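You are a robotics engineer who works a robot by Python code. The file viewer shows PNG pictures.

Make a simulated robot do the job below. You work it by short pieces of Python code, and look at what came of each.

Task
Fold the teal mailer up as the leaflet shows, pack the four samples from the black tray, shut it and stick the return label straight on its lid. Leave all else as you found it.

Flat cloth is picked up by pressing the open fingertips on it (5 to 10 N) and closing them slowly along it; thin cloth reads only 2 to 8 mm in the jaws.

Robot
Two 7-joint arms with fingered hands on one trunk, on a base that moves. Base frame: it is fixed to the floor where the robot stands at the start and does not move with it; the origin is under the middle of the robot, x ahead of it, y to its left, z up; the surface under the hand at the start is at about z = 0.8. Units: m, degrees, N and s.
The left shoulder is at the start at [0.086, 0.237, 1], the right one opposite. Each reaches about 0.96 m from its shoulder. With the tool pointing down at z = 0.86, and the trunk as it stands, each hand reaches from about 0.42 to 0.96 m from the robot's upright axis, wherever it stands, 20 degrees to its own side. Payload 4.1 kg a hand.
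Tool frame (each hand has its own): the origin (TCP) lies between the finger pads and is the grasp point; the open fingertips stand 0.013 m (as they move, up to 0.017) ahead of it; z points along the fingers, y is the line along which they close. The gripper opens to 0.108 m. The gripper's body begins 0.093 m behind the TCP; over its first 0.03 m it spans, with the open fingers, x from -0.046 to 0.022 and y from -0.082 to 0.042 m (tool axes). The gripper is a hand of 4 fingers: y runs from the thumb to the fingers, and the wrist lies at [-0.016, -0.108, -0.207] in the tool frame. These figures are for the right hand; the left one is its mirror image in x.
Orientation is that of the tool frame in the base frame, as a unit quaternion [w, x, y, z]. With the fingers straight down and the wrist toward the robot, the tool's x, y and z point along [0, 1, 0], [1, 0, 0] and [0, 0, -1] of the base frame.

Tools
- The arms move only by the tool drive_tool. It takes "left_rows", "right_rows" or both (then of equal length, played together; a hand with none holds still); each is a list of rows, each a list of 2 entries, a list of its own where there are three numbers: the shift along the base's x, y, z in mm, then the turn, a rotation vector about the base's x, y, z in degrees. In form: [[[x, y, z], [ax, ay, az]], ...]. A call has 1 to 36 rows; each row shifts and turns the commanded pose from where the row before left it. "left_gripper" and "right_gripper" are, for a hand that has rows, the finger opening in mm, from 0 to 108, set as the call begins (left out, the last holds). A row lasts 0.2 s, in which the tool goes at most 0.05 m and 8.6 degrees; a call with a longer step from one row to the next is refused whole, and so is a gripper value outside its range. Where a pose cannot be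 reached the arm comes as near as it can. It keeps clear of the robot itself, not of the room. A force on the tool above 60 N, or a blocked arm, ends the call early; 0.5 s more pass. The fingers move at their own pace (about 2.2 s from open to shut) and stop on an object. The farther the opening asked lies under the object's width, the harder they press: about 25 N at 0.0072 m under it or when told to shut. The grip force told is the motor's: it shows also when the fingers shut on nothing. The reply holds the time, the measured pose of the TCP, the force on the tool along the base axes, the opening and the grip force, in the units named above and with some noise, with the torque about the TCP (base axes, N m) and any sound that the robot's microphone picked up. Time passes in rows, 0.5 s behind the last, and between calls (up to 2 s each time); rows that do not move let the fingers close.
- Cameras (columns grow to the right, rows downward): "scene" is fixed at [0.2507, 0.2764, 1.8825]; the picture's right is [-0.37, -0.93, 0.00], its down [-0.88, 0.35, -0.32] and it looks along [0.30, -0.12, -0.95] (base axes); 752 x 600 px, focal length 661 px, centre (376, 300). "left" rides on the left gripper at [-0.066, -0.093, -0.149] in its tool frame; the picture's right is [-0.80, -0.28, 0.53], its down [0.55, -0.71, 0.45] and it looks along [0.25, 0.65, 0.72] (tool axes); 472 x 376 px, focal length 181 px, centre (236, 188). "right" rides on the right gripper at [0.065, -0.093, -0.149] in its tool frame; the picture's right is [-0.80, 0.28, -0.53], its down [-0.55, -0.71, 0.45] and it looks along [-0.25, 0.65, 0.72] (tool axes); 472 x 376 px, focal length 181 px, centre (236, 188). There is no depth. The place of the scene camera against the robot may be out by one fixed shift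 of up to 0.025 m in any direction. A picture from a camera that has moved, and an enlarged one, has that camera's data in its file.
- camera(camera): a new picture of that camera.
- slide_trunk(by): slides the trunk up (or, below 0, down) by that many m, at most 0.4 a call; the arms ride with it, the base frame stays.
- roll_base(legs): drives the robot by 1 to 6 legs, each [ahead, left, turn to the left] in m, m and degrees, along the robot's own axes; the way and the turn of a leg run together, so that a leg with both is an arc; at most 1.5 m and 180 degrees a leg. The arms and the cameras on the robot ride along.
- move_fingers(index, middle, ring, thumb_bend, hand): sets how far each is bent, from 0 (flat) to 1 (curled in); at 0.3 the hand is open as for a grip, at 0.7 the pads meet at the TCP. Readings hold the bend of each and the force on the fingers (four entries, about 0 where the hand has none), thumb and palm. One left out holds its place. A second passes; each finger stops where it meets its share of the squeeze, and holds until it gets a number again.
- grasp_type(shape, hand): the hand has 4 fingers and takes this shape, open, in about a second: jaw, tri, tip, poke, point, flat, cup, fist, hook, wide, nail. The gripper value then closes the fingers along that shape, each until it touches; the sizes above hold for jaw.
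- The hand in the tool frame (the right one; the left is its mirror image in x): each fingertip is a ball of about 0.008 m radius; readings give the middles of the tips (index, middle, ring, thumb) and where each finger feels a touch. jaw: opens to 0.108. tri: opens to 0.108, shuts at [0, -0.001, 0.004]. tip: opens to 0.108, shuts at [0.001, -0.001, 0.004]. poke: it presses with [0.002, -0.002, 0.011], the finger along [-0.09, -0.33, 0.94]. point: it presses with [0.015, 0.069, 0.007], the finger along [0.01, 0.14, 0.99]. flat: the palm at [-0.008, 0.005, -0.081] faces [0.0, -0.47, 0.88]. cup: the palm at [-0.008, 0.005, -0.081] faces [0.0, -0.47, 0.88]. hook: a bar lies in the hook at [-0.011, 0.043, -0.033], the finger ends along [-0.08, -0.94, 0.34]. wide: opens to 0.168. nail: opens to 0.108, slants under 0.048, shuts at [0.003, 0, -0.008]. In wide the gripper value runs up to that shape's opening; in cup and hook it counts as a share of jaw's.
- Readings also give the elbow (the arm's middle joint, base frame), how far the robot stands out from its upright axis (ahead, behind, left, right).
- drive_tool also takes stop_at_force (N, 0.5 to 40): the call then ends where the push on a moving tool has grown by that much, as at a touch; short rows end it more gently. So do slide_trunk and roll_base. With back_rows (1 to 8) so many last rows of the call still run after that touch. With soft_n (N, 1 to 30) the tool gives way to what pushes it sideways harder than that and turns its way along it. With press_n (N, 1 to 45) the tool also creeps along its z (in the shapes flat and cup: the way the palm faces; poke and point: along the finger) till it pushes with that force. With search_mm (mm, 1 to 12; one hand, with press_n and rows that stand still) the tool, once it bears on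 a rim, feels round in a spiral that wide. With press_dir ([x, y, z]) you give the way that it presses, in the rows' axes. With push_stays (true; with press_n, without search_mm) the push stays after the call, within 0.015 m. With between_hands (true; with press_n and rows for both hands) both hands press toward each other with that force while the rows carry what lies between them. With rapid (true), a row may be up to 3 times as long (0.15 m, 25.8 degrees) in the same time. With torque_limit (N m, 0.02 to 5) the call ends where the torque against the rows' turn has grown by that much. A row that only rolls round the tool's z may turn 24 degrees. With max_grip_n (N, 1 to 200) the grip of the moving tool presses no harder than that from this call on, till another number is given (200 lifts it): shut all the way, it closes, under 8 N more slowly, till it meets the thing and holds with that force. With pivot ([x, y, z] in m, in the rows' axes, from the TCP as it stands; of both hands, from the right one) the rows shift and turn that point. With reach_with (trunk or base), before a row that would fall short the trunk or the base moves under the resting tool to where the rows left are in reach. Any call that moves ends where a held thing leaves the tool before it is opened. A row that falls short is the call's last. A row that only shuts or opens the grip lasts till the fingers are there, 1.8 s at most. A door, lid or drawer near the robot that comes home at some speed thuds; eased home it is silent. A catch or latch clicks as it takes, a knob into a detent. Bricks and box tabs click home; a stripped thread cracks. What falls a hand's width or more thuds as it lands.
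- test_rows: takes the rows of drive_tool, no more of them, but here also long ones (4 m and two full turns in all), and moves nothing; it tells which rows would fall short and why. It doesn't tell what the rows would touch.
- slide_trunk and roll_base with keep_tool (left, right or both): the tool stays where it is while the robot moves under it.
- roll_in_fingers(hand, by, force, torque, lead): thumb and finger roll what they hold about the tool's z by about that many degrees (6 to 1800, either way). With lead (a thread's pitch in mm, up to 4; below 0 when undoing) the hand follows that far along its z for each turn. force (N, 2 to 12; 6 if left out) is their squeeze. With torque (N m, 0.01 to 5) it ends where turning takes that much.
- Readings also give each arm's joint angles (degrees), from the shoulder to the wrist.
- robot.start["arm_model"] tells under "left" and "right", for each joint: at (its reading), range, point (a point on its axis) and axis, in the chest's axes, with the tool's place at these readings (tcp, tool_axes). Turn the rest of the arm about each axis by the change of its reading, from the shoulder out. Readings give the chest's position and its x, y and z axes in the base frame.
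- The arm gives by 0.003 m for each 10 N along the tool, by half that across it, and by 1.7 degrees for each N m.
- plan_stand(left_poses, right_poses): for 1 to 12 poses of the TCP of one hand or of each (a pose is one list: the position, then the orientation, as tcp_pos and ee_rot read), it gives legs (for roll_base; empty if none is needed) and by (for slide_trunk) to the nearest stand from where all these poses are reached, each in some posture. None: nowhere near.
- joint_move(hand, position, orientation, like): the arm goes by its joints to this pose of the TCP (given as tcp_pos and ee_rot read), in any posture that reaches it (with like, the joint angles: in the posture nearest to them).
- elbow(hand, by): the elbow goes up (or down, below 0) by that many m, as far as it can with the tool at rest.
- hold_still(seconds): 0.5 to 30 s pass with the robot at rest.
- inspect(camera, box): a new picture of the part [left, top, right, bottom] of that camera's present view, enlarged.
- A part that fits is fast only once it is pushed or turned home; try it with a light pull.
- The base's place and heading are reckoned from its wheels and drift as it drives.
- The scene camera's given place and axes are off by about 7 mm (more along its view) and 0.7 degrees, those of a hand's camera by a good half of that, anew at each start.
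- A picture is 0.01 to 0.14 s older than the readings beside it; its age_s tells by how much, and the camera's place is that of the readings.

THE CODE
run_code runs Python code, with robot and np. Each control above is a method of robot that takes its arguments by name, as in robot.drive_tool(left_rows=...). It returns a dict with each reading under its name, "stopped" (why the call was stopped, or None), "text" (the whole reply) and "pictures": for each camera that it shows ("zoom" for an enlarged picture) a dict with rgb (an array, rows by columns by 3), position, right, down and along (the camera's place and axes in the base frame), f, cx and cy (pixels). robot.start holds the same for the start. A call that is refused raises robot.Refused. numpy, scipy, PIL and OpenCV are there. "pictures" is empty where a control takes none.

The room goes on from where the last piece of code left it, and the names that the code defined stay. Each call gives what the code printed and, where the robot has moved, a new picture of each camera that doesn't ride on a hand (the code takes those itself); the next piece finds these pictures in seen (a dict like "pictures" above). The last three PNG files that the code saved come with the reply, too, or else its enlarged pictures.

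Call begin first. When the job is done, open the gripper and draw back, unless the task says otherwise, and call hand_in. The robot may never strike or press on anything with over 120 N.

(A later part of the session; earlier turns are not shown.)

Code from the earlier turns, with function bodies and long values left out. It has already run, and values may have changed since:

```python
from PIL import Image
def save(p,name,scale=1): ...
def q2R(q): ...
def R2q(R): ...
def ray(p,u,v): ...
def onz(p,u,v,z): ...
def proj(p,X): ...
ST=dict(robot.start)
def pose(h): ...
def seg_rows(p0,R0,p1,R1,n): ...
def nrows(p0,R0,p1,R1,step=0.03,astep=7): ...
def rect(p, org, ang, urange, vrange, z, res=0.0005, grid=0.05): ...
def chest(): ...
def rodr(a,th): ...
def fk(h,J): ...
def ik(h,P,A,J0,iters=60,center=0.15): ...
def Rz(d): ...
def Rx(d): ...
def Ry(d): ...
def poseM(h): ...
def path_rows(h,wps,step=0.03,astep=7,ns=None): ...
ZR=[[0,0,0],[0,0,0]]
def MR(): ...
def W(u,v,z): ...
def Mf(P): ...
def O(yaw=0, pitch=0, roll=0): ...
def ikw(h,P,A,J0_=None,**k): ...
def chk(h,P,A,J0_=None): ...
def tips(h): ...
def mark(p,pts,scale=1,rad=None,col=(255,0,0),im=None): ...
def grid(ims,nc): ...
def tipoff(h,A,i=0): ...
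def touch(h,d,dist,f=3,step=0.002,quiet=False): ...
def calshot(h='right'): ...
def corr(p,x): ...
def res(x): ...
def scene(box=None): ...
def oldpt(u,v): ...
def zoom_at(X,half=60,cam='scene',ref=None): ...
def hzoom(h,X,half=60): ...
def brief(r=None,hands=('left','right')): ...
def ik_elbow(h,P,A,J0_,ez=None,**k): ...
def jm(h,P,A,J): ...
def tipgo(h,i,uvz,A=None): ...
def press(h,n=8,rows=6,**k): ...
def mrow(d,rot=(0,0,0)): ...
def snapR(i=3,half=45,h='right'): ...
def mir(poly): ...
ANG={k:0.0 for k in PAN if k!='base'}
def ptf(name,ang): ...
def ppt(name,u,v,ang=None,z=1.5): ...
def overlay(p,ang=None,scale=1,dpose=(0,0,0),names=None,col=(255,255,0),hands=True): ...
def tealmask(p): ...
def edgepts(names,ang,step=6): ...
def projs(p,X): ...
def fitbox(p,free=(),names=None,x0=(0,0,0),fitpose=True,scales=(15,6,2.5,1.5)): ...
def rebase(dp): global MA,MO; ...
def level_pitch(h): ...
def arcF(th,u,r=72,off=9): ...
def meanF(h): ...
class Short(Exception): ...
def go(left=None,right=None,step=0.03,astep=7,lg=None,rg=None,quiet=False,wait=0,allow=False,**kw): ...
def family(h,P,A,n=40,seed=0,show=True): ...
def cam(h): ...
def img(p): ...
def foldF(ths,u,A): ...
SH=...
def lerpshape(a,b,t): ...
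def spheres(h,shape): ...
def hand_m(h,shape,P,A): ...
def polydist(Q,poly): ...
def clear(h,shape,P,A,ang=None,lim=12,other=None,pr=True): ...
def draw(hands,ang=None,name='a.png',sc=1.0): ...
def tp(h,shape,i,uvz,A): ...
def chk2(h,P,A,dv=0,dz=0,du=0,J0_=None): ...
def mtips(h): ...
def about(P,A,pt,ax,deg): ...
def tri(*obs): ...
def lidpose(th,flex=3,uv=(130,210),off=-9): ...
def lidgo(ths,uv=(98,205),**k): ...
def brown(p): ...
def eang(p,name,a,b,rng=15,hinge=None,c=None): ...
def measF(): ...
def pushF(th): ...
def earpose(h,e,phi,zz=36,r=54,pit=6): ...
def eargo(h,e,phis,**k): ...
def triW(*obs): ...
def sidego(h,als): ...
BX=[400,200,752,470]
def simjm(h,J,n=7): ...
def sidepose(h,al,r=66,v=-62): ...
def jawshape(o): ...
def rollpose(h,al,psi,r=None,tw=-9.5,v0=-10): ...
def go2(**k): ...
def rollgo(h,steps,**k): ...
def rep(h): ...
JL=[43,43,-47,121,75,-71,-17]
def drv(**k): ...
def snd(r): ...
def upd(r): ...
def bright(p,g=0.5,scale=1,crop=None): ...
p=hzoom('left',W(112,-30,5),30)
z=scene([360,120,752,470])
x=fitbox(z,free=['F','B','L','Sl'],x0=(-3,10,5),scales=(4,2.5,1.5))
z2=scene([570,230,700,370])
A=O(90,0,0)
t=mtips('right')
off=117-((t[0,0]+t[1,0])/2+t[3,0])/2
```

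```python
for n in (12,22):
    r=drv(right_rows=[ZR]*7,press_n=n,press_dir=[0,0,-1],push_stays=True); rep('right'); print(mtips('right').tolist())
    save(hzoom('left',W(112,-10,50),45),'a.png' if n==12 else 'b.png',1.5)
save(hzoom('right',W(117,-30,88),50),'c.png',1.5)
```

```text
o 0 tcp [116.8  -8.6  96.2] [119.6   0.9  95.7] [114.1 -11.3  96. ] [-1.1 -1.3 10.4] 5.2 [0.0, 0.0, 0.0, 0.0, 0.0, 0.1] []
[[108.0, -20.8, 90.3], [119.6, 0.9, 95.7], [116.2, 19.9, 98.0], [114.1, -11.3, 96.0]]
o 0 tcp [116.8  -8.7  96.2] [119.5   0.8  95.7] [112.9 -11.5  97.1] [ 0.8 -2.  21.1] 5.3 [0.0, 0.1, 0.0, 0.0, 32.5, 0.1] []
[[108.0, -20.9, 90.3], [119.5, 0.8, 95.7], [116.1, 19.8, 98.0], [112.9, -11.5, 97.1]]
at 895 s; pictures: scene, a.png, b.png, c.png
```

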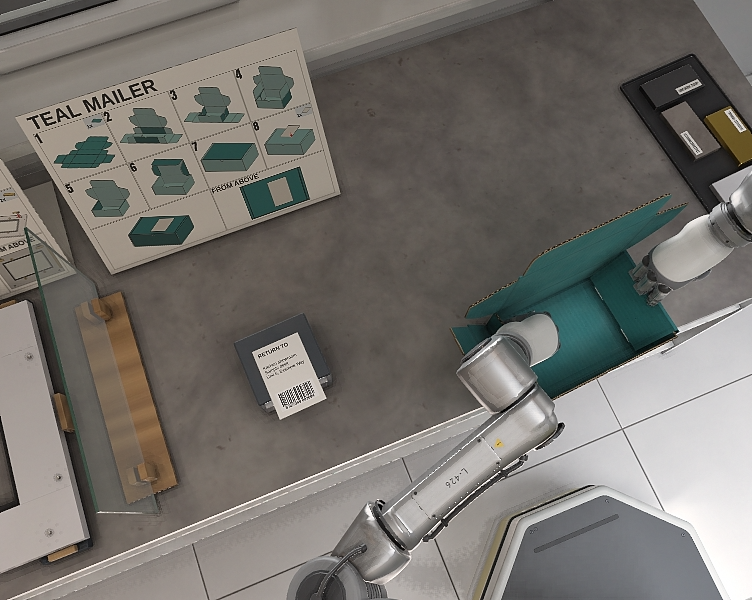

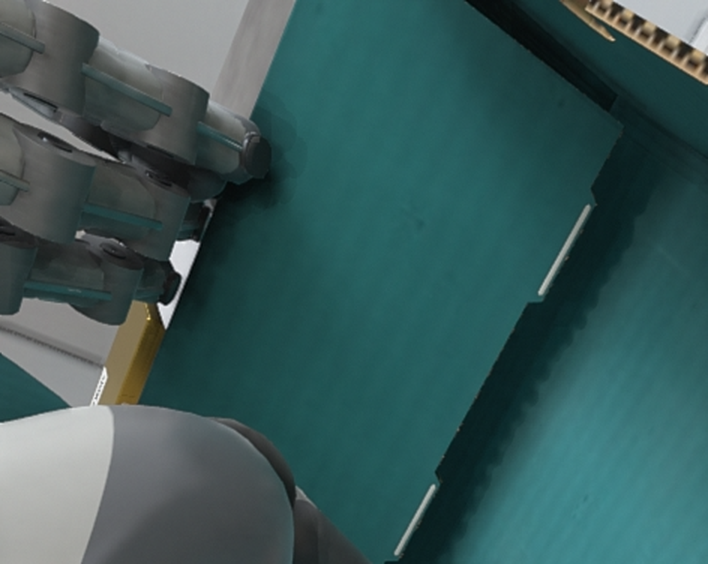

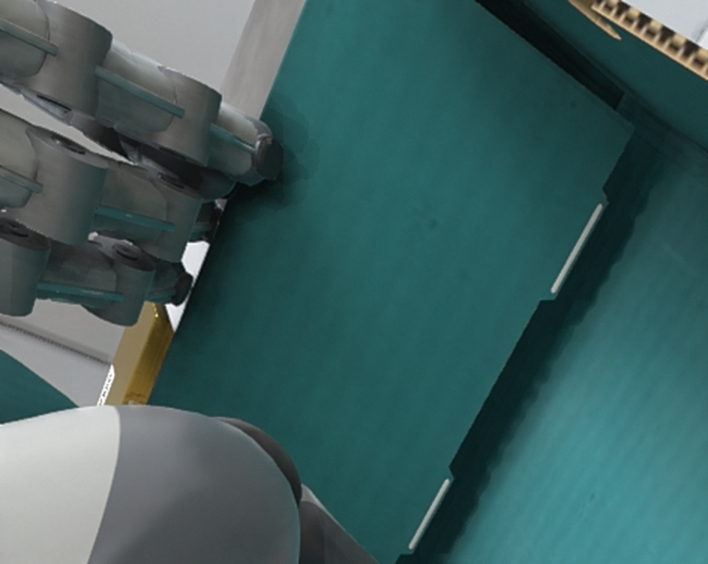

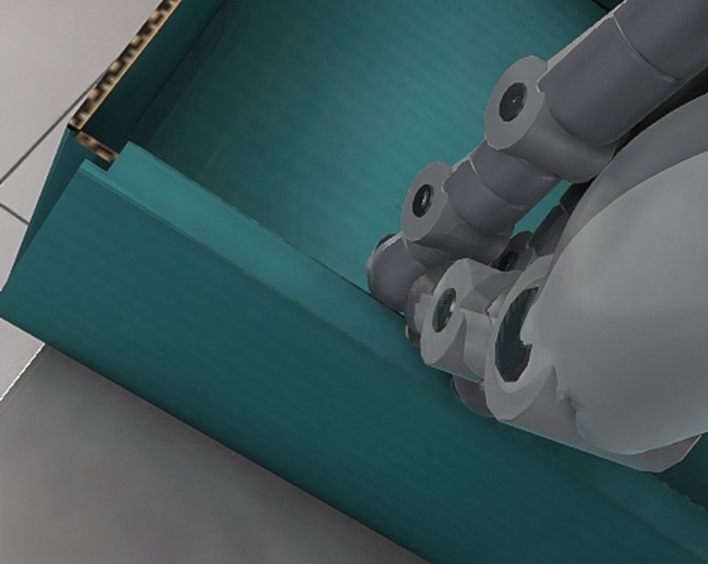

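```python
PR,AR=np.array(ST['right_tcp_pos']),pose('right')[1].as_matrix()
an={'Rr':80,'Ir':100}
for sh in ('pt2','point'):
  for yaw,pit in [(-90,15),(-90,25),(-90,35),(-80,25)]:
    A=O(yaw,pit,0); T=tp('left',sh,0,(104,-12,24),A)
    print(sh,yaw,pit,Mf(T[0]).round(),end=' '); clear('left',sh,*T,an,lim=15,other=('right','jaw0',PR,AR))
    chk('left',*T,JL)
```

```text
pt2 -90 15 [ 11.   1. -27.] left {'base:itip': 14, 'base:r': 4, 'base:m': -2, 'base:mtip': 13, 'base:ttip': 0, 'base:t': 1, 'F:camtip': 2, 'EFr:itip': 6, 'EFr:i': 9, 'EBr:itip': 11, 'EBr:i': 13, 'Sr:itip': 7, 'Sr:i': 10, 'Ir:itip': 2, 'Ir:i': 4, 'EFl:wrist': 10, 'EFl:camtip': -4, 'EFl:cam': 6, 'EBl:wrist': -2, 'Il:wristtip': -7, 'Il:wrist': 0, 'Wl:wristtip': 10, 'Wl:wrist': 11, 'table:m': 1, 'other:i/m': 38}
left J [ 39  39 -51 111  75 -51 -24] err 0.0000 margin 33 elbow [0.18 0.3  0.93] wrist [-153.   17.  145.]
pt2 -90 25 [ 21.   1. -42.] left {'base:itip': 14, 'base:r': -11, 'base:m': -10, 'base:mtip': -7, 'base:ttip': -7, 'base:t': -12, 'base:rtip': -3, 'F:camtip': -2, 'F:cam': 15, 'EFr:itip': 6, 'EFr:i': 10, 'EBr:itip': 11, 'EBr:i': 13, 'Sr:itip': 7, 'Sr:i': 11, 'Ir:itip': 2, 'Ir:i': 5, 'EFl:wrist': -15, 'EFl:camtip': -9, 'EFl:palmtip': 5, 'EFl:cam': -6, 'EBl:wrist': -38, 'EBl:palmtip': 8, 'Sl:wristtip': 0, 'Sl:wrist': -20, 'Sl:camtip': 3, 'Sl:cam': 11, 'Rl:wristtip': -6, 'Rl:wrist': -25, 'Il:wristtip': -49, 'Il:wrist': -40, 'Wl:wrist': 14, 'table:m': -16, 'other:i/itip': 44}
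left J [ 32  35 -43 108  82 -49 -38] err 0.0000 margin 36 elbow [0.15 0.28 0.88] wrist [-170.   17.   98.]
pt2 -90 35 [ 34.   1. -56.] left {'base:itip': 14, 'base:wrist': -7, 'base:r': -8, 'base:m': -6, 'base:palm': 9, 'base:mtip': 8, 'base:ttip': 3, 'base:camtip': -3, 'base:t': -12, 'base:palmtip': 7, 'base:rtip': 4, 'base:cam': 6, 'F:camtip': -2, 'F:cam': 14, 'EFr:itip': 6, 'EFr:i': 10, 'EBr:itip': 11, 'EBr:i': 13, 'Sr:itip': 7, 'Sr:i': 11, 'Ir:itip': 2, 'Ir:i': 5, 'EFl:wrist': -16, 'EFl:palm': 11, 'EFl:camtip': -7, 'EFl:palmtip': 0, 'EFl:cam': -3, 'EBl:wrist': -37, 'EBl:palmtip': 3, 'Sl:wristtip': -11, 'Sl:wrist': -43, 'Sl:camtip': -19, 'Sl:cam': -13, 'Rl:wristtip': -12, 'Rl:wrist': -28, 'Il:wristtip': -13, 'Il:wrist': -23, 'table:m': -32, 'other:i/itip': 48}
left J [ 25  27 -34 102  89 -51 -53] err 0.0000 margin 42 elbow [0.12 0.25 0.84] wrist [-178.   17.   50.]
pt2 -80 25 [ 20. -14. -42.] left {'base:itip': 14, 'base:r': -11, 'base:m': -10, 'base:mtip': -7, 'base:ttip': -7, 'base:t': -12, 'base:rtip': -3, 'F:wrist': 12, 'F:camtip': 4, 'F:cam': -8, 'EFr:itip': 6, 'EFr:i': 10, 'EBr:itip': 11, 'EBr:i': 14, 'Sr:itip': 8, 'Sr:i': 11, 'Ir:itip': 2, 'Ir:i': 5, 'EFl:wrist': -37, 'EFl:palm': 11, 'EFl:camtip': 5, 'EFl:palmtip': -1, 'EFl:cam': -14, 'EBl:wrist': -12, 'EBl:palmtip': 6, 'Sl:wristtip': 0, 'Sl:wrist': -21, 'Rl:wristtip': -6, 'Rl:wrist': -25, 'Il:wristtip': -49, 'Il:wrist': -41, 'table:m': -16, 'other:i/itip': 44}
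left J [ 27  36 -47 115  62 -42 -19] err 0.0000 margin 29 elbow [0.12 0.3  0.87] wrist [-171.  -31.   98.]
point -90 15 [37.  3.  5.] left {'base:itip': 14, 'L:wrist': 11, 'EFr:itip': 6, 'EFr:i': 8, 'EBr:itip': 11, 'EBr:i': 12, 'Sr:itip': 7, 'Sr:i': 9, 'Ir:itip': 2, 'Ir:i': 3, 'Wl:wristtip': 8, 'Wl:wrist': 9, 'other:m/m': 4}
left J [ 44  38 -52 112  74 -52 -19] err 0.0000 margin 32 elbow [0.21 0.28 0.94] wrist [-127.   19.  176.]
point -90 25 [41.  3. -6.] left {'base:itip': 13, 'F:camtip': 1, 'L:wrist': 13, 'EFr:itip': 6, 'EFr:i': 8, 'EBr:itip': 11, 'EBr:i': 12, 'Sr:itip': 8, 'Sr:i': 10, 'Ir:itip': 2, 'Ir:i': 4, 'EFl:wrist': 12, 'EFl:camtip': -5, 'EFl:cam': 4, 'EBl:wrist': -2, 'Il:wristtip': -14, 'Il:wrist': -5, 'Wl:wristtip': 9, 'Wl:wrist': 10, 'other:m/m': 20}
left J [ 35  35 -44 110  80 -49 -31] err 0.0000 margin 34 elbow [0.17 0.28 0.9 ] wrist [-150.   19.  134.]
point -90 35 [ 47.   3. -17.] left {'base:itip': 14, 'base:r': 8, 'base:m': 3, 'base:mtip': 12, 'base:t': 8, 'F:camtip': -2, 'B:wrist': 14, 'EFr:itip': 6, 'EFr:i': 9, 'EBr:itip': 11, 'EBr:i': 13, 'Sr:itip': 8, 'Sr:i': 10, 'Ir:itip': 2, 'Ir:i': 5, 'EFl:wrist': -14, 'EFl:camtip': -19, 'EFl:palmtip': 14, 'EFl:cam': -15, 'EBl:wrist': -38, 'EBl:cam': 14, 'Sl:wristtip': -13, 'Sl:wrist': -27, 'Sl:camtip': 12, 'Rl:wristtip': -18, 'Rl:wrist': -31, 'Il:wristtip': -44, 'Il:wrist': -43, 'Wl:wrist': 13, 'table:m': 6, 'other:i/m': 31}
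left J [ 28  29 -36 106  87 -49 -46] err 0.0000 margin 38 elbow [0.13 0.26 0.85] wrist [-165.   19.   88.]
point -80 25 [39. -8. -6.] left {'base:itip': 13, 'F:camtip': 0, 'F:cam': 0, 'EFr:itip': 6, 'EFr:i': 8, 'EBr:itip': 11, 'EBr:i': 13, 'Sr:itip': 8, 'Sr:i': 10, 'Ir:itip': 2, 'Ir:i': 4, 'EFl:wrist': -4, 'EFl:camtip': 11, 'EFl:cam': 11, 'EBl:wrist': 12, 'Il:wristtip': -15, 'Il:wrist': -6, 'other:m/m': 20}
left J [ 31  35 -47 117  60 -44 -13] err 0.0000 margin 27 elbow [0.14 0.29 0.88] wrist [-152.  -25.  134.]
at 895 s; pictures: none, as the robot has not moved
```

```python
def score(h,sh,P,A,an,other,ignore=()):
    res=clear(h,sh,P,A,an,lim=40,other=other,pr=False)
    res={k:v for k,v in res.items() if not any(k.startswith(a) and k.split(':')[1] in b for a,b in ignore)}
    k=min(res,key=res.get); return res[k],k
out=[]
ign=[(p_,('itip','i','mtip','rtip','ttip')) for p_ in ('Ir','EFr','EBr','Sr')]
for sh in ('jaw0','tip0','point','poke'):
  for yaw in (-90,-70,-50,-30,-10):
    for tilt in (10,20,30,40):
      for v0 in (-25,0,20):
        A=MR()@Ry(-tilt)@MR().T@O(yaw,0,0)
        if (MR().T@A[:,2])[0]<0: A=MR()@Ry(tilt)@MR().T@O(yaw,0,0)
        T=tp('left',sh,0,(104,v0,28),A)
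        C,R,lab=hand_m('left',sh,*T)
        lead=max((C[i,0]+R[i]) for i in range(len(lab)) if not lab[i].endswith('tip') and C[i,2]<100 and C[i,2]>45)
        s,k=score('left',sh,*T,an,('right','jaw0',PR,AR),ign)
        out.append((min(s,113-lead+3),sh,yaw,tilt,v0,k,round(lead),T))
out.sort(key=lambda t:-t[0])
for o in out[:16]:
    print(o[:7],end=' '); chk('left',*o[7],JL)
```

```text
(11, 'point', -70, 20, -25, 'Il:wristtip', 104) left J [ 32  37 -52 123  47 -49  12] err 0.0000 margin 21 elbow [0.15 0.29 0.89] wrist [-139.  -59.  160.]
(11, 'point', -70, 20, 0, 'Il:wristtip', 104) left J [ 34  36 -50 119  51 -49   8] err 0.0000 margin 25 elbow [0.16 0.29 0.89] wrist [-139.  -34.  160.]
(11, 'point', -50, 20, 20, 'other:i/m', 104) left J [ 32  33 -54 122  29 -55  39] err 0.0000 margin 22 elbow [0.15 0.27 0.88] wrist [-118.  -74.  167.]
(11, 'poke', -10, 40, 0, 'F:wrist', 100) left J [ 26  19 -52 119   6 -66  82] err 0.0000 margin 25 elbow [0.12 0.19 0.82] wrist [ -61. -112.  166.]
(10, 'point', -50, 20, 0, 'F:wrist', 104) left J [ 31  34 -56 125  26 -56  41] err 0.0000 margin 19 elbow [0.14 0.28 0.87] wrist [-118.  -94.  167.]
(9, 'tip0', -10, 40, 0, 'F:wrist', 101) left J [ 26  18 -52 119   5 -66  82] err 0.0000 margin 25 elbow [0.12 0.19 0.82] wrist [ -61. -117.  166.]
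(9, 'point', -70, 20, 20, 'L:palm', 104) left J [ 35  36 -49 116  54 -48   6] err 0.0000 margin 28 elbow [0.17 0.28 0.9 ] wrist [-139.  -14.  160.]
(7, 'point', -90, 20, -25, 'other:m/m', 105) left J [ 39  37 -49 114  74 -50 -22] err 0.0000 margin 30 elbow [0.18 0.29 0.92] wrist [-139.    6.  160.]
(6, 'point', -30, 20, 20, 'other:i/m', 104) left J [ 34  29 -60 125  13 -71  66] err 0.0000 margin 19 elbow [0.16 0.24 0.87] wrist [ -78. -123.  182.]
(3, 'tip0', -10, 40, 20, 'L:m', 101) left J [ 28  19 -51 117   7 -65  81] err 0.0000 margin 27 elbow [0.13 0.19 0.83] wrist [-61. -97. 166.]
(2, 'jaw0', -10, 30, 20, 'L:m', 103) left J [ 35  21 -56 117   9 -74  83] err 0.0000 margin 27 elbow [0.17 0.19 0.86] wrist [-42. -95. 189.]
(1, 'tip0', -30, 40, 0, 'F:wrist', 107) left J [ 24  22 -50 118  13 -50  61] err 0.0000 margin 26 elbow [0.11 0.22 0.82] wrist [-90. -97. 142.]
(1, 'point', -70, 10, 20, 'other:palm/m', 108) left J [ 45  38 -57 117  52 -55  15] err 0.0000 margin 27 elbow [0.21 0.28 0.95] wrist [-112.  -14.  200.]
(1, 'poke', -30, 40, 0, 'other:i/r', 105) left J [ 25  22 -50 118  13 -50  61] err 0.0000 margin 26 elbow [0.11 0.22 0.82] wrist [-89. -92. 143.]
(0, 'point', -50, 10, 0, 'other:i/m', 108) left J [ 43  37 -65 126  28 -65  50] err 0.0000 margin 18 elbow [0.2  0.28 0.93] wrist [-90. -94. 204.]
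(0, 'point', -10, 30, 20, 'F:t', 101) left J [ 26  19 -57 125   2 -79  81] err 0.0000 margin 19 elbow [0.12 0.19 0.82] wrist [ -54. -155.  176.]
at 895 s; pictures: none, as the robot has not moved
```

```python
r=drv(left_rows=[mrow([0,0,0.7])]*3+[ZR]*2); brief(r,('left',))
r=drv(left_rows=[ZR]*4,left_gripper=26); brief(r)
r=drv(left_rows=[mrow([0,-1,10])]*6+[ZR]); 
A=MR()@Ry(-20)@MR().T@O(-70,0,0); print((MR().T@A[:,2]).round(2))
if (MR().T@A[:,2])[0]<0: A=MR()@Ry(20)@MR().T@O(-70,0,0)
APT=A
T1=tp('left','point',0,(20,0,125),A); T2=tp('left','point',0,(55,0,45),A)
for T in (T1,T2): print(Mf(T[0]).round()); clear('left','point',*T,{'Rr':55,'Ir':95},lim=15,other=('right','jaw0',PR,AR)); clear('left',jawshape(26),*T,{'Rr':55,'Ir':95},lim=15,other=('right','jaw0',PR,AR))
brief()
save(scene(BX),'a.png')
```

```text
L tcp [-111.6   29.8   52. ] F [-0.5  2.5  5.7] op 0.0 g 21.9 ff [11.3, 7.8, 1.9, 0.1, 20.9, 0.1] J [40, 52, -46, 129, 60, -65, -23] el [0.17 0.37 0.98]
L tcp [-110.8   30.    52.9] F [ 0.2 -0.2  0.9] op 0.0262 g 0.0 ff [0.0, 0.0, 0.0, 0.0, 1.1, 0.0] J [40, 52, -46, 129, 60, -65, -23] el [0.17 0.37 0.98]
R tcp [114.9  -7.9  86.8] F [-3.1 -1.2 19.1] op 0.0 g 13.0 ff [0.1, 19.0, 0.5, 0.0, 0.0, 0.0] J [50, 49, -41, 117, 92, -75, -28] el [ 0.2  -0.6   1.01]
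[ 0.34 -0.   -0.94]
[-46. -10. 100.]
left {'other:itip/m': 33}
left {'other:m/m': 66}
[-11. -10.  20.]
left {'Il:wristtip': -2, 'Il:wrist': -7, 'other:i/m': 39}
left {'base:itip': 13, 'base:mtip': 11, 'base:ttip': 0, 'base:t': 4, 'base:rtip': 13, 'Il:wristtip': -2, 'Il:wrist': -7, 'table:ttip': 3, 'other:m/m': 52}
L tcp [-108.8   23.3  111.3] F [-0.4 -0.5  0.8] op 0.0254 g 0.0 ff [0.0, 0.0, 0.0, 0.0, 0.0, 0.0] J [45, 55, -43, 133, 66, -68, -19] el [0.19 0.37 1.02]
R tcp [117.9  -7.3  81.4] F [ 0.3 -4.1 18.4] op 0.0 g 25.1 ff [0.0, 18.4, 0.1, 0.0, 0.0, 0.0] J [49, 49, -42, 117, 91, -75, -29] el [ 0.2  -0.6   1.01]
at 903 s; pictures: scene, a.png
```

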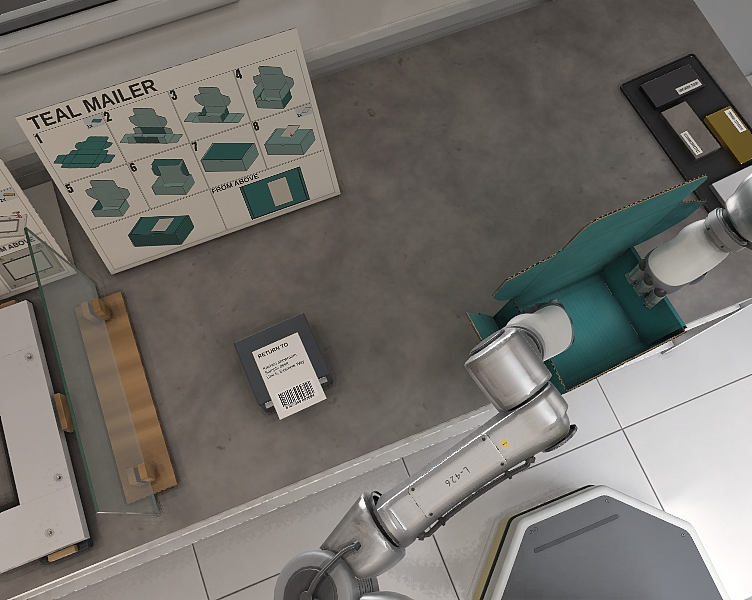

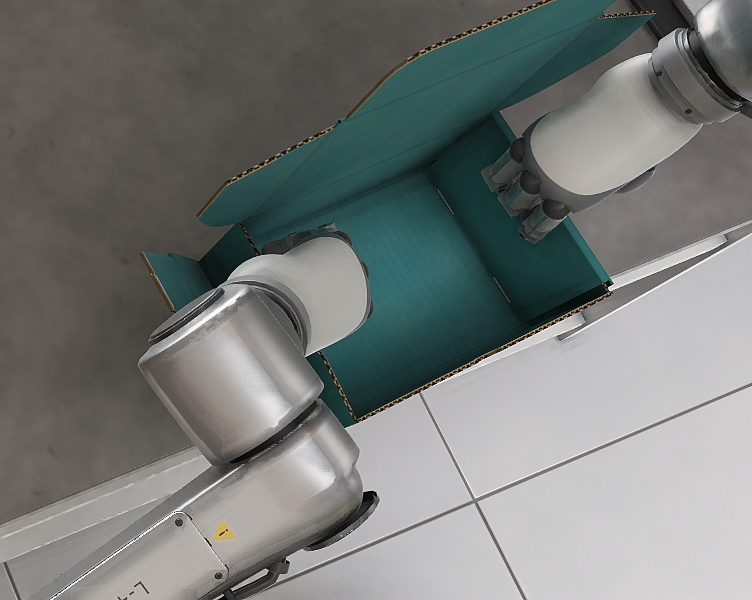

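```python
r=upd(robot.hold_still(seconds=0.5)); brief(r); print(mtips('right')); print(r['text'].split('right_touch')[1].split('\n')[0])
z=scene([360,120,752,470]); ANG.update(Rr=70,Ir=95)
overlay(z,{},1.5).save('c.png')
save(cam('right'),'a.png',2); save(cam('left'),'b.png',2)
```

```text
L tcp [-108.8   23.3  111.2] F [ 0.7 -0.1  0. ] op 0.0254 g 0.1 ff [0.1, 0.0, 0.0, 0.1, 0.2, 0.0] J [45, 55, -43, 133, 66, -68, -19] el [0.19 0.37 1.02]
R tcp [117.1  -7.5  79. ] F [ 1.  -3.6 18.4] op 0.0 g 24.9 ff [0.0, 18.2, 0.0, 0.0, 0.1, 0.0] J [49, 49, -42, 117, 91, -75, -29] el [ 0.2  -0.6   1.01]
[[108.4 -16.9  72.9]
 [134.7   3.9  91.8]
 [117.9  20.5  80.4]
 [112.1 -10.9  79.4]]
: [-, [-0.0148, -0.0147, -0.0042], -, -]
at 903 s; pictures: scene, c.png, a.png, b.png
```

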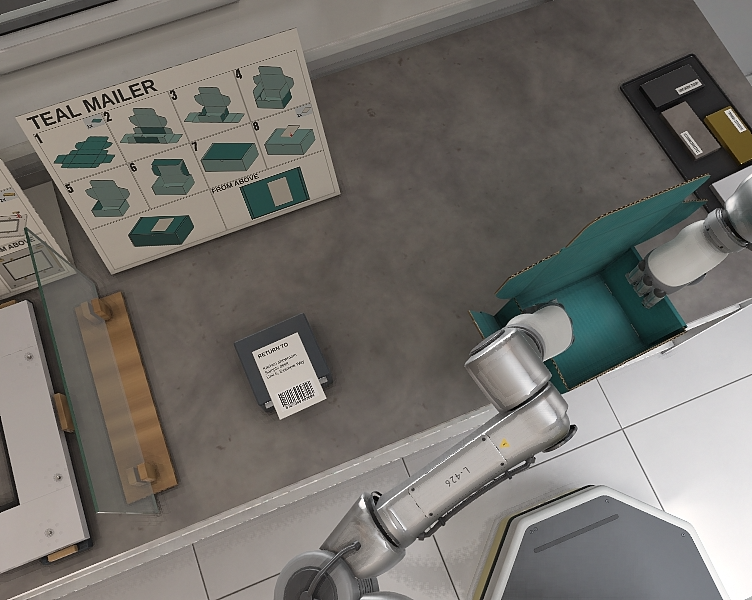

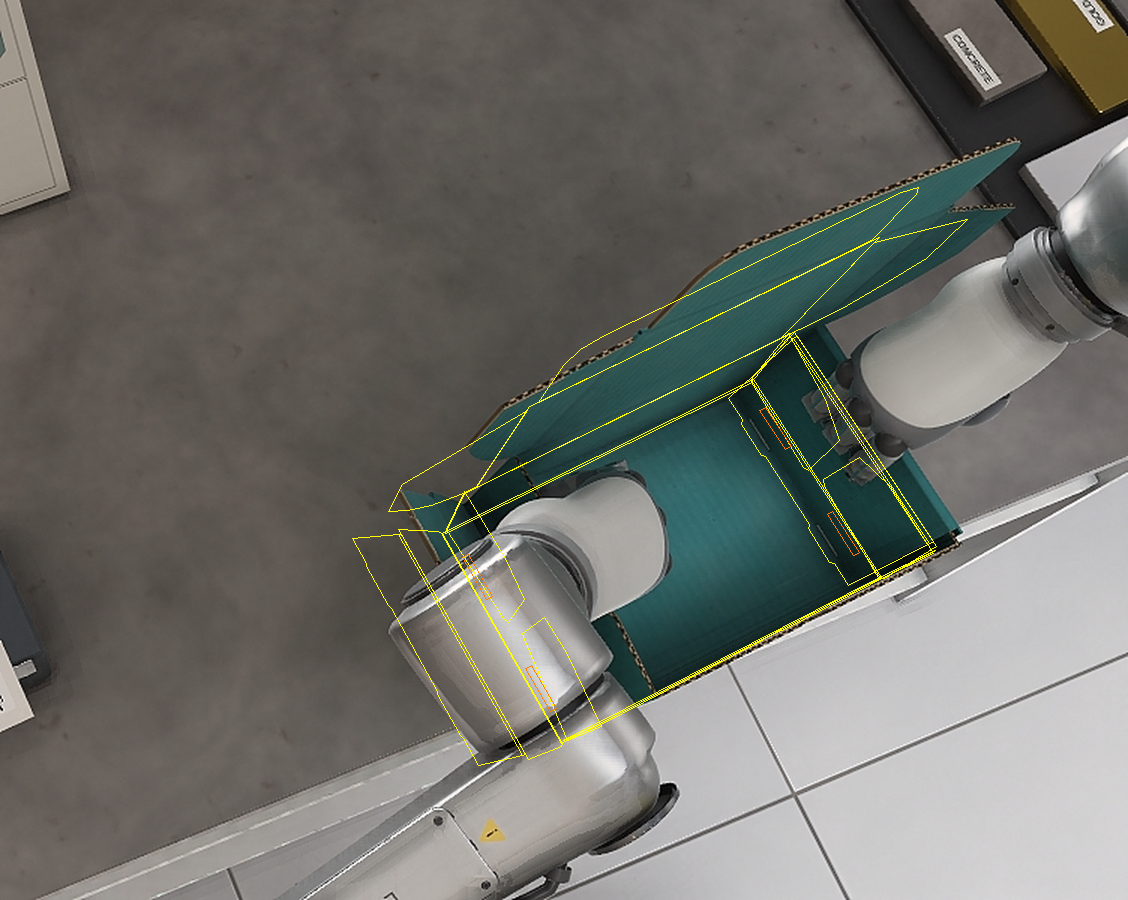

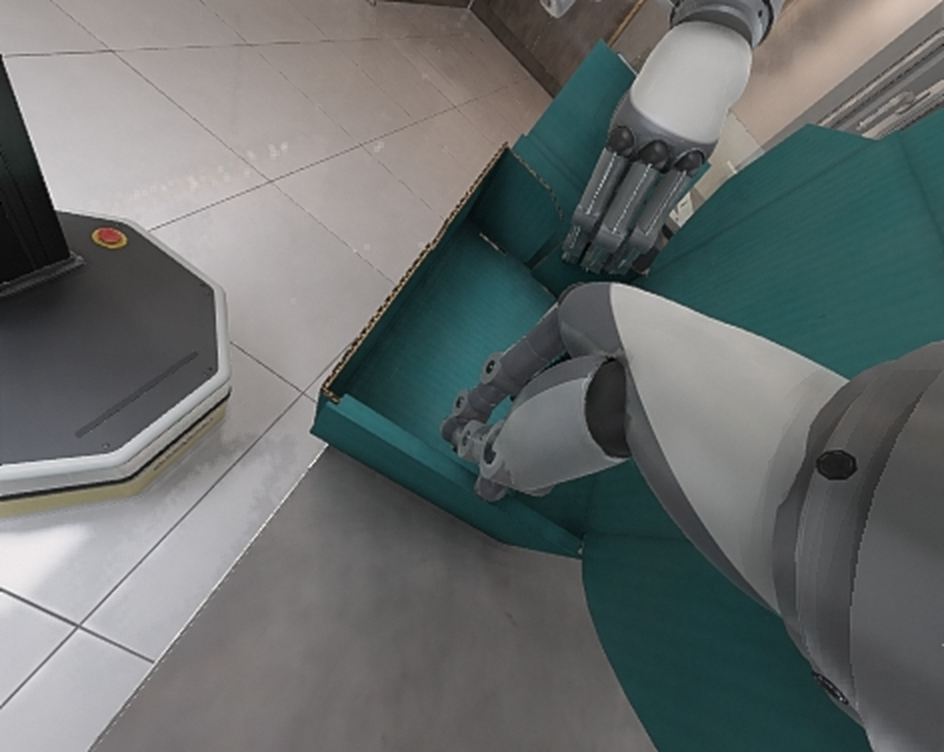

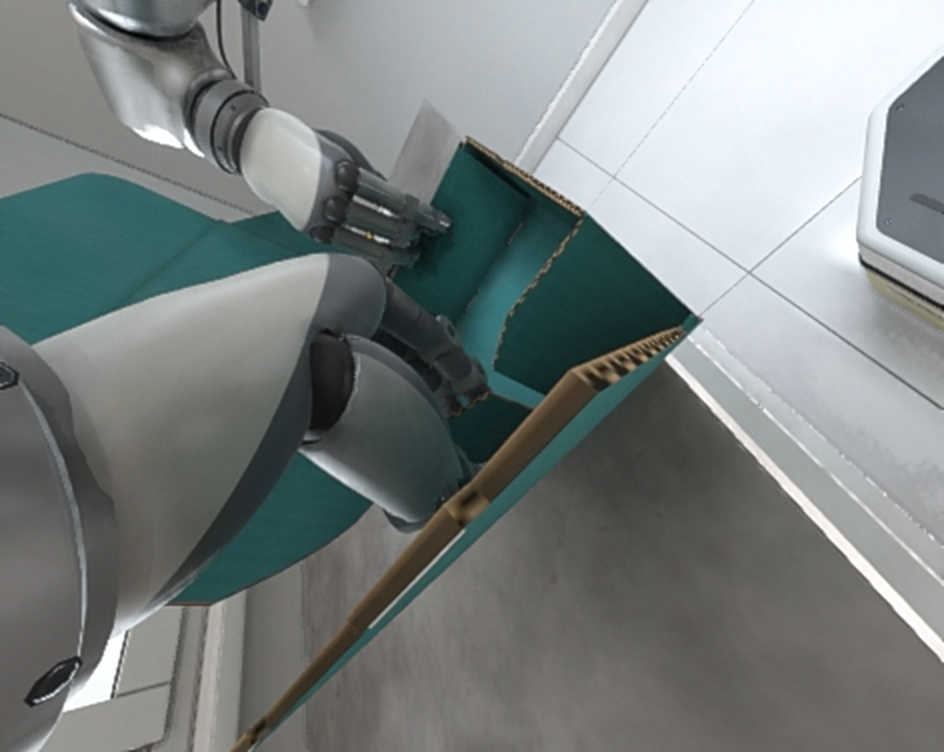

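```python
r=drv(right_rows=[mrow([0,0,1.5])]*6+[mrow([-1,0,2])]*8+[mrow([0,0,4])]*5+[ZR]*2); brief(r); print(mtips('right'))
z=scene([360,120,752,470])
x=fitbox(z,free=['F','B','L','Sl','Ir'],x0=(0,0,0),scales=(8,4,2.5,1.5)); print(x.round(1))
overlay(z,dict(zip(['F','B','L','Sl','Ir'],x[3:])),1.5,x[:3]).save('c.png')
```

```text
L tcp [-110.6   23.3  109.9] F [-0.4  0.3  0.1] op 0.0254 g 0.2 ff [0.0, 0.0, 0.0, 0.0, 0.0, 0.0] J [45, 55, -43, 133, 65, -68, -19] el [0.18 0.37 1.02]
R tcp [111.5  -8.1 114.3] F [ 0.1 -0.  -0.1] op 0.0 g 25.3 ff [0.0, 0.0, 0.0, 0.0, 0.1, 0.0] J [52, 49, -40, 118, 94, -77, -26] el [ 0.21 -0.6   1.03]
[[ 99.7 -17.7 108.6]
 [116.3   2.2 115.3]
 [112.4  19.9 115.4]
 [106.6 -11.5 114.8]]
[  7.7  -0.4  -0.5  87.6 103.4 -32.4  51.2  81.9]
at 909 s; pictures: scene, c.png
```

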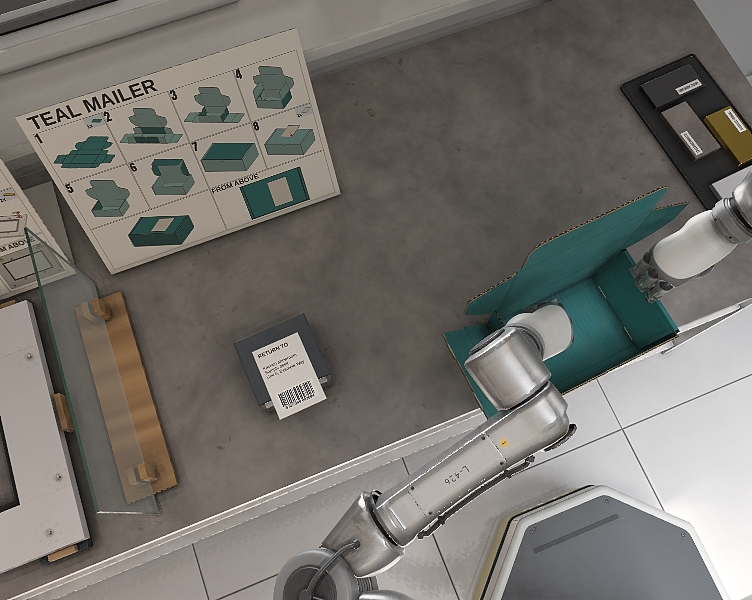

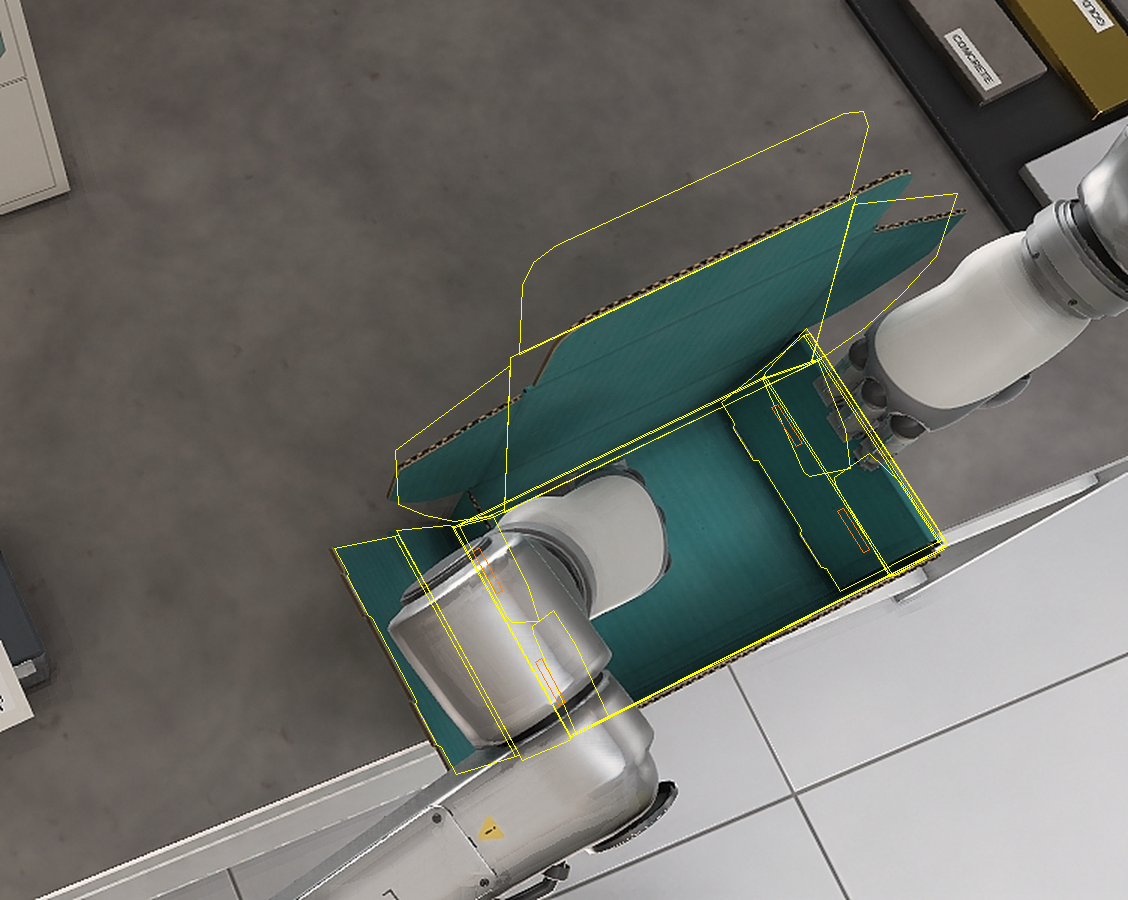

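```python
ANG.update(Rr=58,Ir=97,Sl=53,B=86,L=2)
x=fitbox(z,free=['F','B','Sl','Ir'],x0=(0,0,0),scales=(3,2,1.5)); print(x.round(1))
overlay(z,dict(zip(['F','B','Sl','Ir'],x[3:])),1.5,x[:3]).save('c.png')
for k in ('point','tip0','poke','jaw0'): print(k,SH[k])
r=drv(right_rows=[mrow([2,0,6])]*3+[ZR]*3,right_gripper=60)
r=upd(robot.move_fingers(hand='right',middle=1.0,ring=1.0)); r=upd(robot.move_fingers(hand='right',middle=1.0,ring=1.0,index=0.5,thumb_bend=0.6)); print(ST['right_bend'],ST['right_fingertips'])
save(hzoom('right',np.array(ST['right_tcp_pos'])+[0,0,0.02],90),'a.png',1.5)
save(hzoom('left',np.array(ST['right_tcp_pos'])+[0,0,0.02],50),'b.png',1.5)
```

```text
[  6.   -0.4  -0.6  87.6  86.9  51.8 151.5]
point {'i': [(62, -51), (69, -23), (70, -1)], 'm': [(36, -38), (2, -38), (-9, -55)], 'r': [(34, -42), (2, -44), (-8, -59)], 't': [(-15, -60), (15, -38), (37, -29)], 'x': (15, -11, -26, 11)}
tip0 {'i': [(33, -42), (20, -14), (8, 4)], 'm': [(40, -36), (6, -37), (-4, -51)], 'r': [(34, -42), (2, -44), (-8, -59)], 't': [(-36, -58), (-21, -21), (-9, 3)], 'x': (1, -9, -27, -1)}
poke {'i': [(24, -43), (12, -15), (3, 4)], 'm': [(44, -37), (10, -35), (-4, -49)], 'r': [(34, -42), (2, -44), (-8, -59)], 't': [(-48, -61), (-21, -33), (0, -43)], 'x': (2, -10, -27, 6)}
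jaw0 {'i': [(32, -42), (19, -14), (8, 4)], 'm': [(47, -38), (28, -9), (8, 4)], 'r': [(44, -41), (26, -13), (8, 0)], 't': [(-36, -58), (-21, -21), (-9, 3)], 'x': (9, -10, -28, 1)}
[0.5, 0.92, 0.91, 0.59] [[0.0083, 0.0349, 0.0037], [-0.0104, -0.0204, -0.0462], [-0.025, -0.0255, -0.0489], [-0.0012, -0.0218, 0.0043]]
at 915 s; pictures: scene, c.png, a.png, b.png
```

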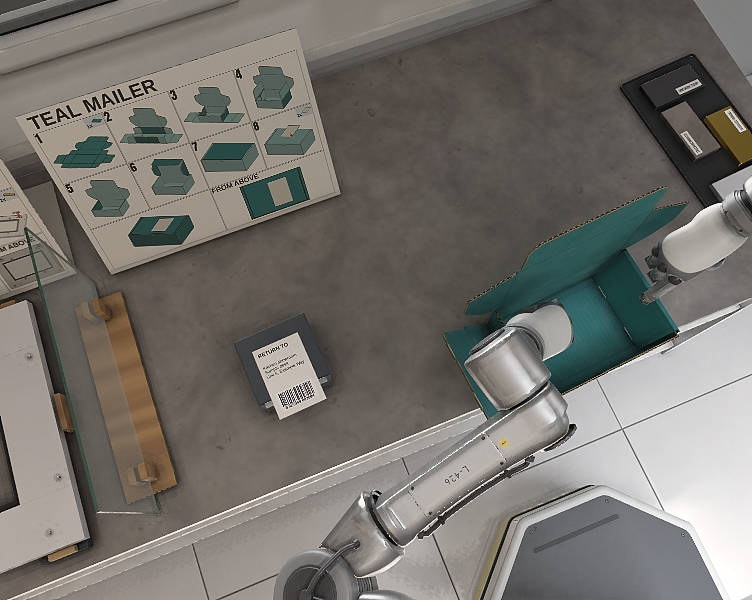

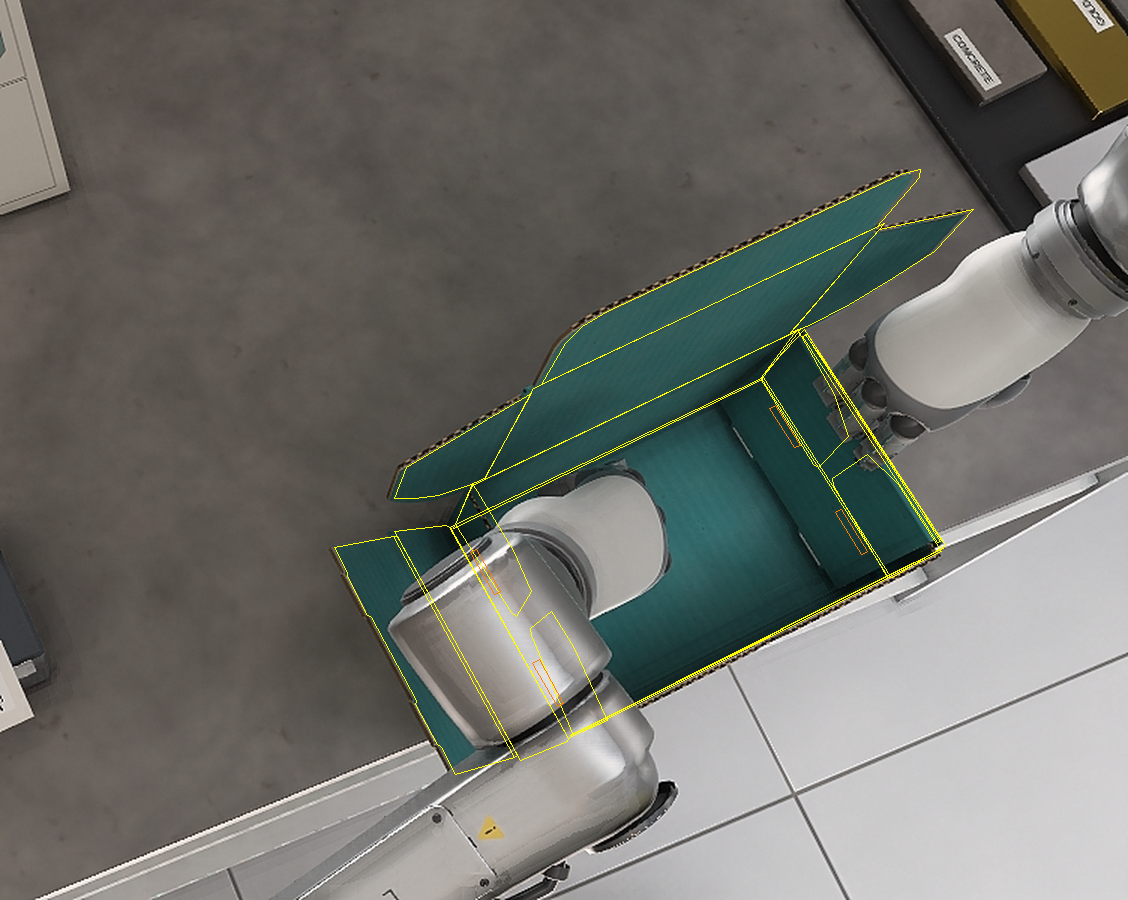

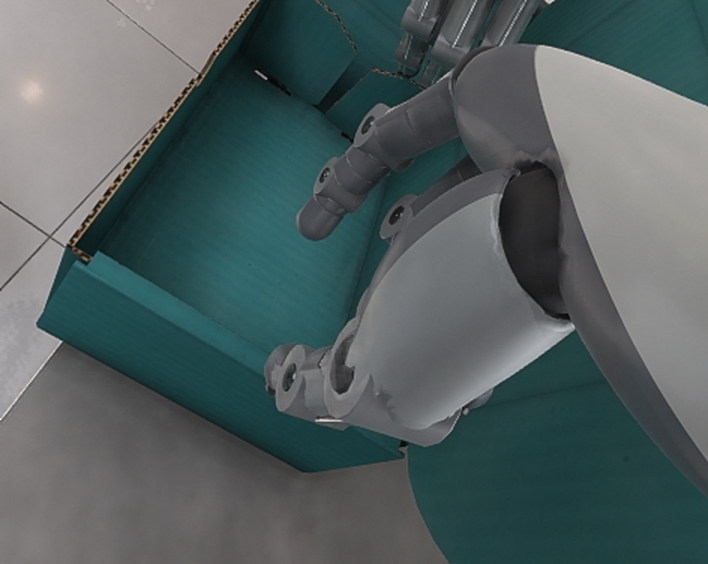

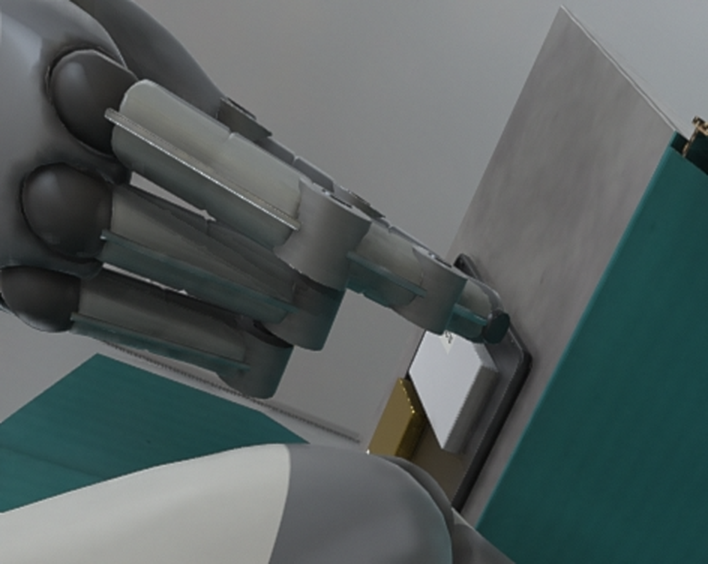

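```python
rebase((1.5,0,-0.5)); ANG.update(F=87.6,B=86.5,L=2,Sl=52,Rr=58,Ir=97,Wr=5)
p=cam('left'); overlay(p,{},2,names=['EBl','EFl','F','Sl']).save('a.png')
z=scene([440,260,580,400]); overlay(z,{},1,names=['EBl','EFl','B','Wl','Sl','Il']).save('b.png')
print(mtips('left'))
```

```text
frame [ 0.3937 -0.1265  0.    ] 4.165752673644299
[[ -92.2   14.4  100.1]
 [ -91.6   31.1  108.8]
 [ -88.5   45.8  118.6]
 [-133.4   25.8  108.7]]
at 915 s; pictures: a.png, b.png
```

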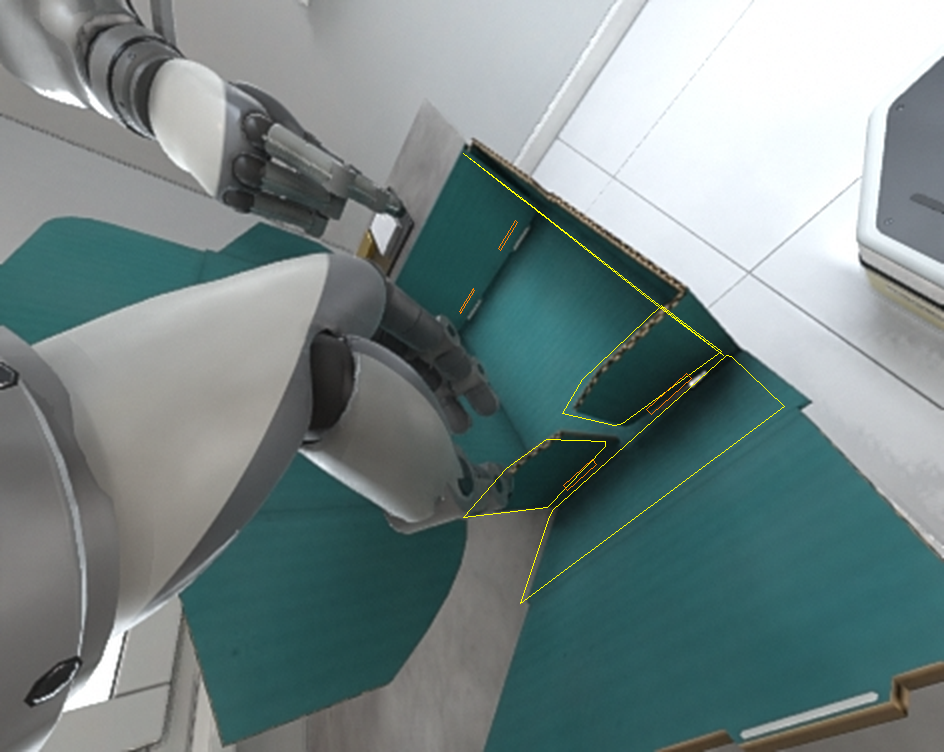

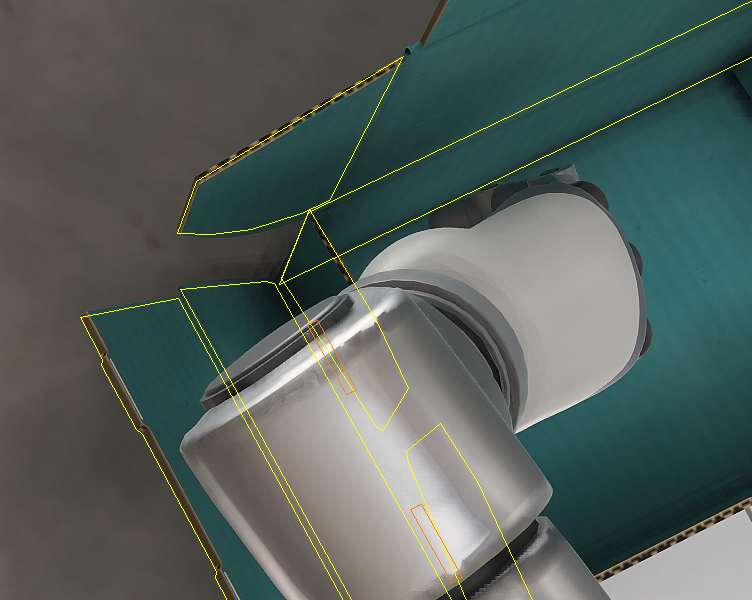

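```python
A=O(-90,-2,16)
X=ppt('EBl',-(118+47),80+55,ANG)
go2(left=[(W(X[0],X[1]-8,X[2]+40),A),(W(*X),A)],step=0.01,stop_at_force=4,wait=1)
r=drv(left_rows=[ZR]*4,left_gripper=0,max_grip_n=22)
P0,A0=np.array(ST['left_tcp_pos']),pose('left')[1].as_matrix()
go2(left=about(P0,A0,(0,76.5,1.5),(1,0,0),3.5),step=0.002,astep=1.2,wait=2)
r=drv(left_rows=[ZR]*6,press_n=8,push_stays=True,press_dir=[0,0,-1]); brief(r,('left',))
# right: ridge at tool y=+9
r=upd(robot.move_fingers(hand='right',index=0.48,thumb_bend=0.66)); print(ST['right_fingertips'])
A=O(90,0,0)
go2(right=(W(126,-5,110),A),step=0.006,wait=1,max_grip_n=10); print(mtips('right'))
go2(right=(W(126,-5,78),A),step=0.004,stop_at_force=4,allow=True); print(mtips('right'))
save(hzoom('right',W(117,-10,88),60),'a.png',1.5)
save(hzoom('left',W(112,-10,60),45),'b.png',1.5)
```

```text
L tcp [-115.6   34.    64.9] F [-0.4 -0.1 -0.1] op 0.0254 g 0.0 ff [0.0, 0.0, 0.0, 0.1, 0.0, 0.0] J [43, 52, -45, 127, 65, -67, -18] el [0.18 0.36 0.99]
L tcp [-114.    30.    62.2] F [0.1 0.  1.1] op 0.0001 g 21.7 ff [11.7, 4.7, 2.3, 0.0, 18.5, 0.1] J [41, 53, -45, 130, 60, -66, -17] el [0.17 0.37 0.99]
L tcp [-114.8   30.1   61.8] F [-0.1 -0.7  6.6] op 0.0002 g 22.4 ff [12.4, 5.0, 2.3, 0.1, 19.7, 0.0] J [41, 53, -45, 129, 60, -66, -17] el [0.17 0.37 0.99]
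[[0.0086, 0.0372, 0.0042], [-0.0103, -0.0072, -0.0622], [-0.0271, -0.0102, -0.0678], [0.0005, -0.0148, 0.0027]]
R tcp [127.   -2.7 110.5] F [ 0.1  0.3 -0.5] op 0.0376 g 0.0 ff [0.1, 0.0, 0.1, 0.0, 0.0, 0.1] J [51, 51, -39, 117, 95, -77, -28] el [ 0.2  -0.61  1.03]
[[ 89.8 -11.5 106.4]
 [134.4   7.5 172.7]
 [137.3  24.3 178.3]
 [141.8  -3.1 107.7]]
R tcp [127.4  -7.6  78.3] F [0.3 0.2 0.9] op 0.0376 g 0.1 ff [0.0, 0.0, 0.1, 0.0, 0.1, 0.1] J [49, 50, -41, 117, 92, -76, -29] el [ 0.19 -0.61  1.01]
[[ 90.1 -16.1  73.9]
 [134.2   2.8 140.5]
 [137.3  19.6 146.1]
 [142.2  -8.2  75.7]]
at 929 s; pictures: scene, a.png, b.png
```

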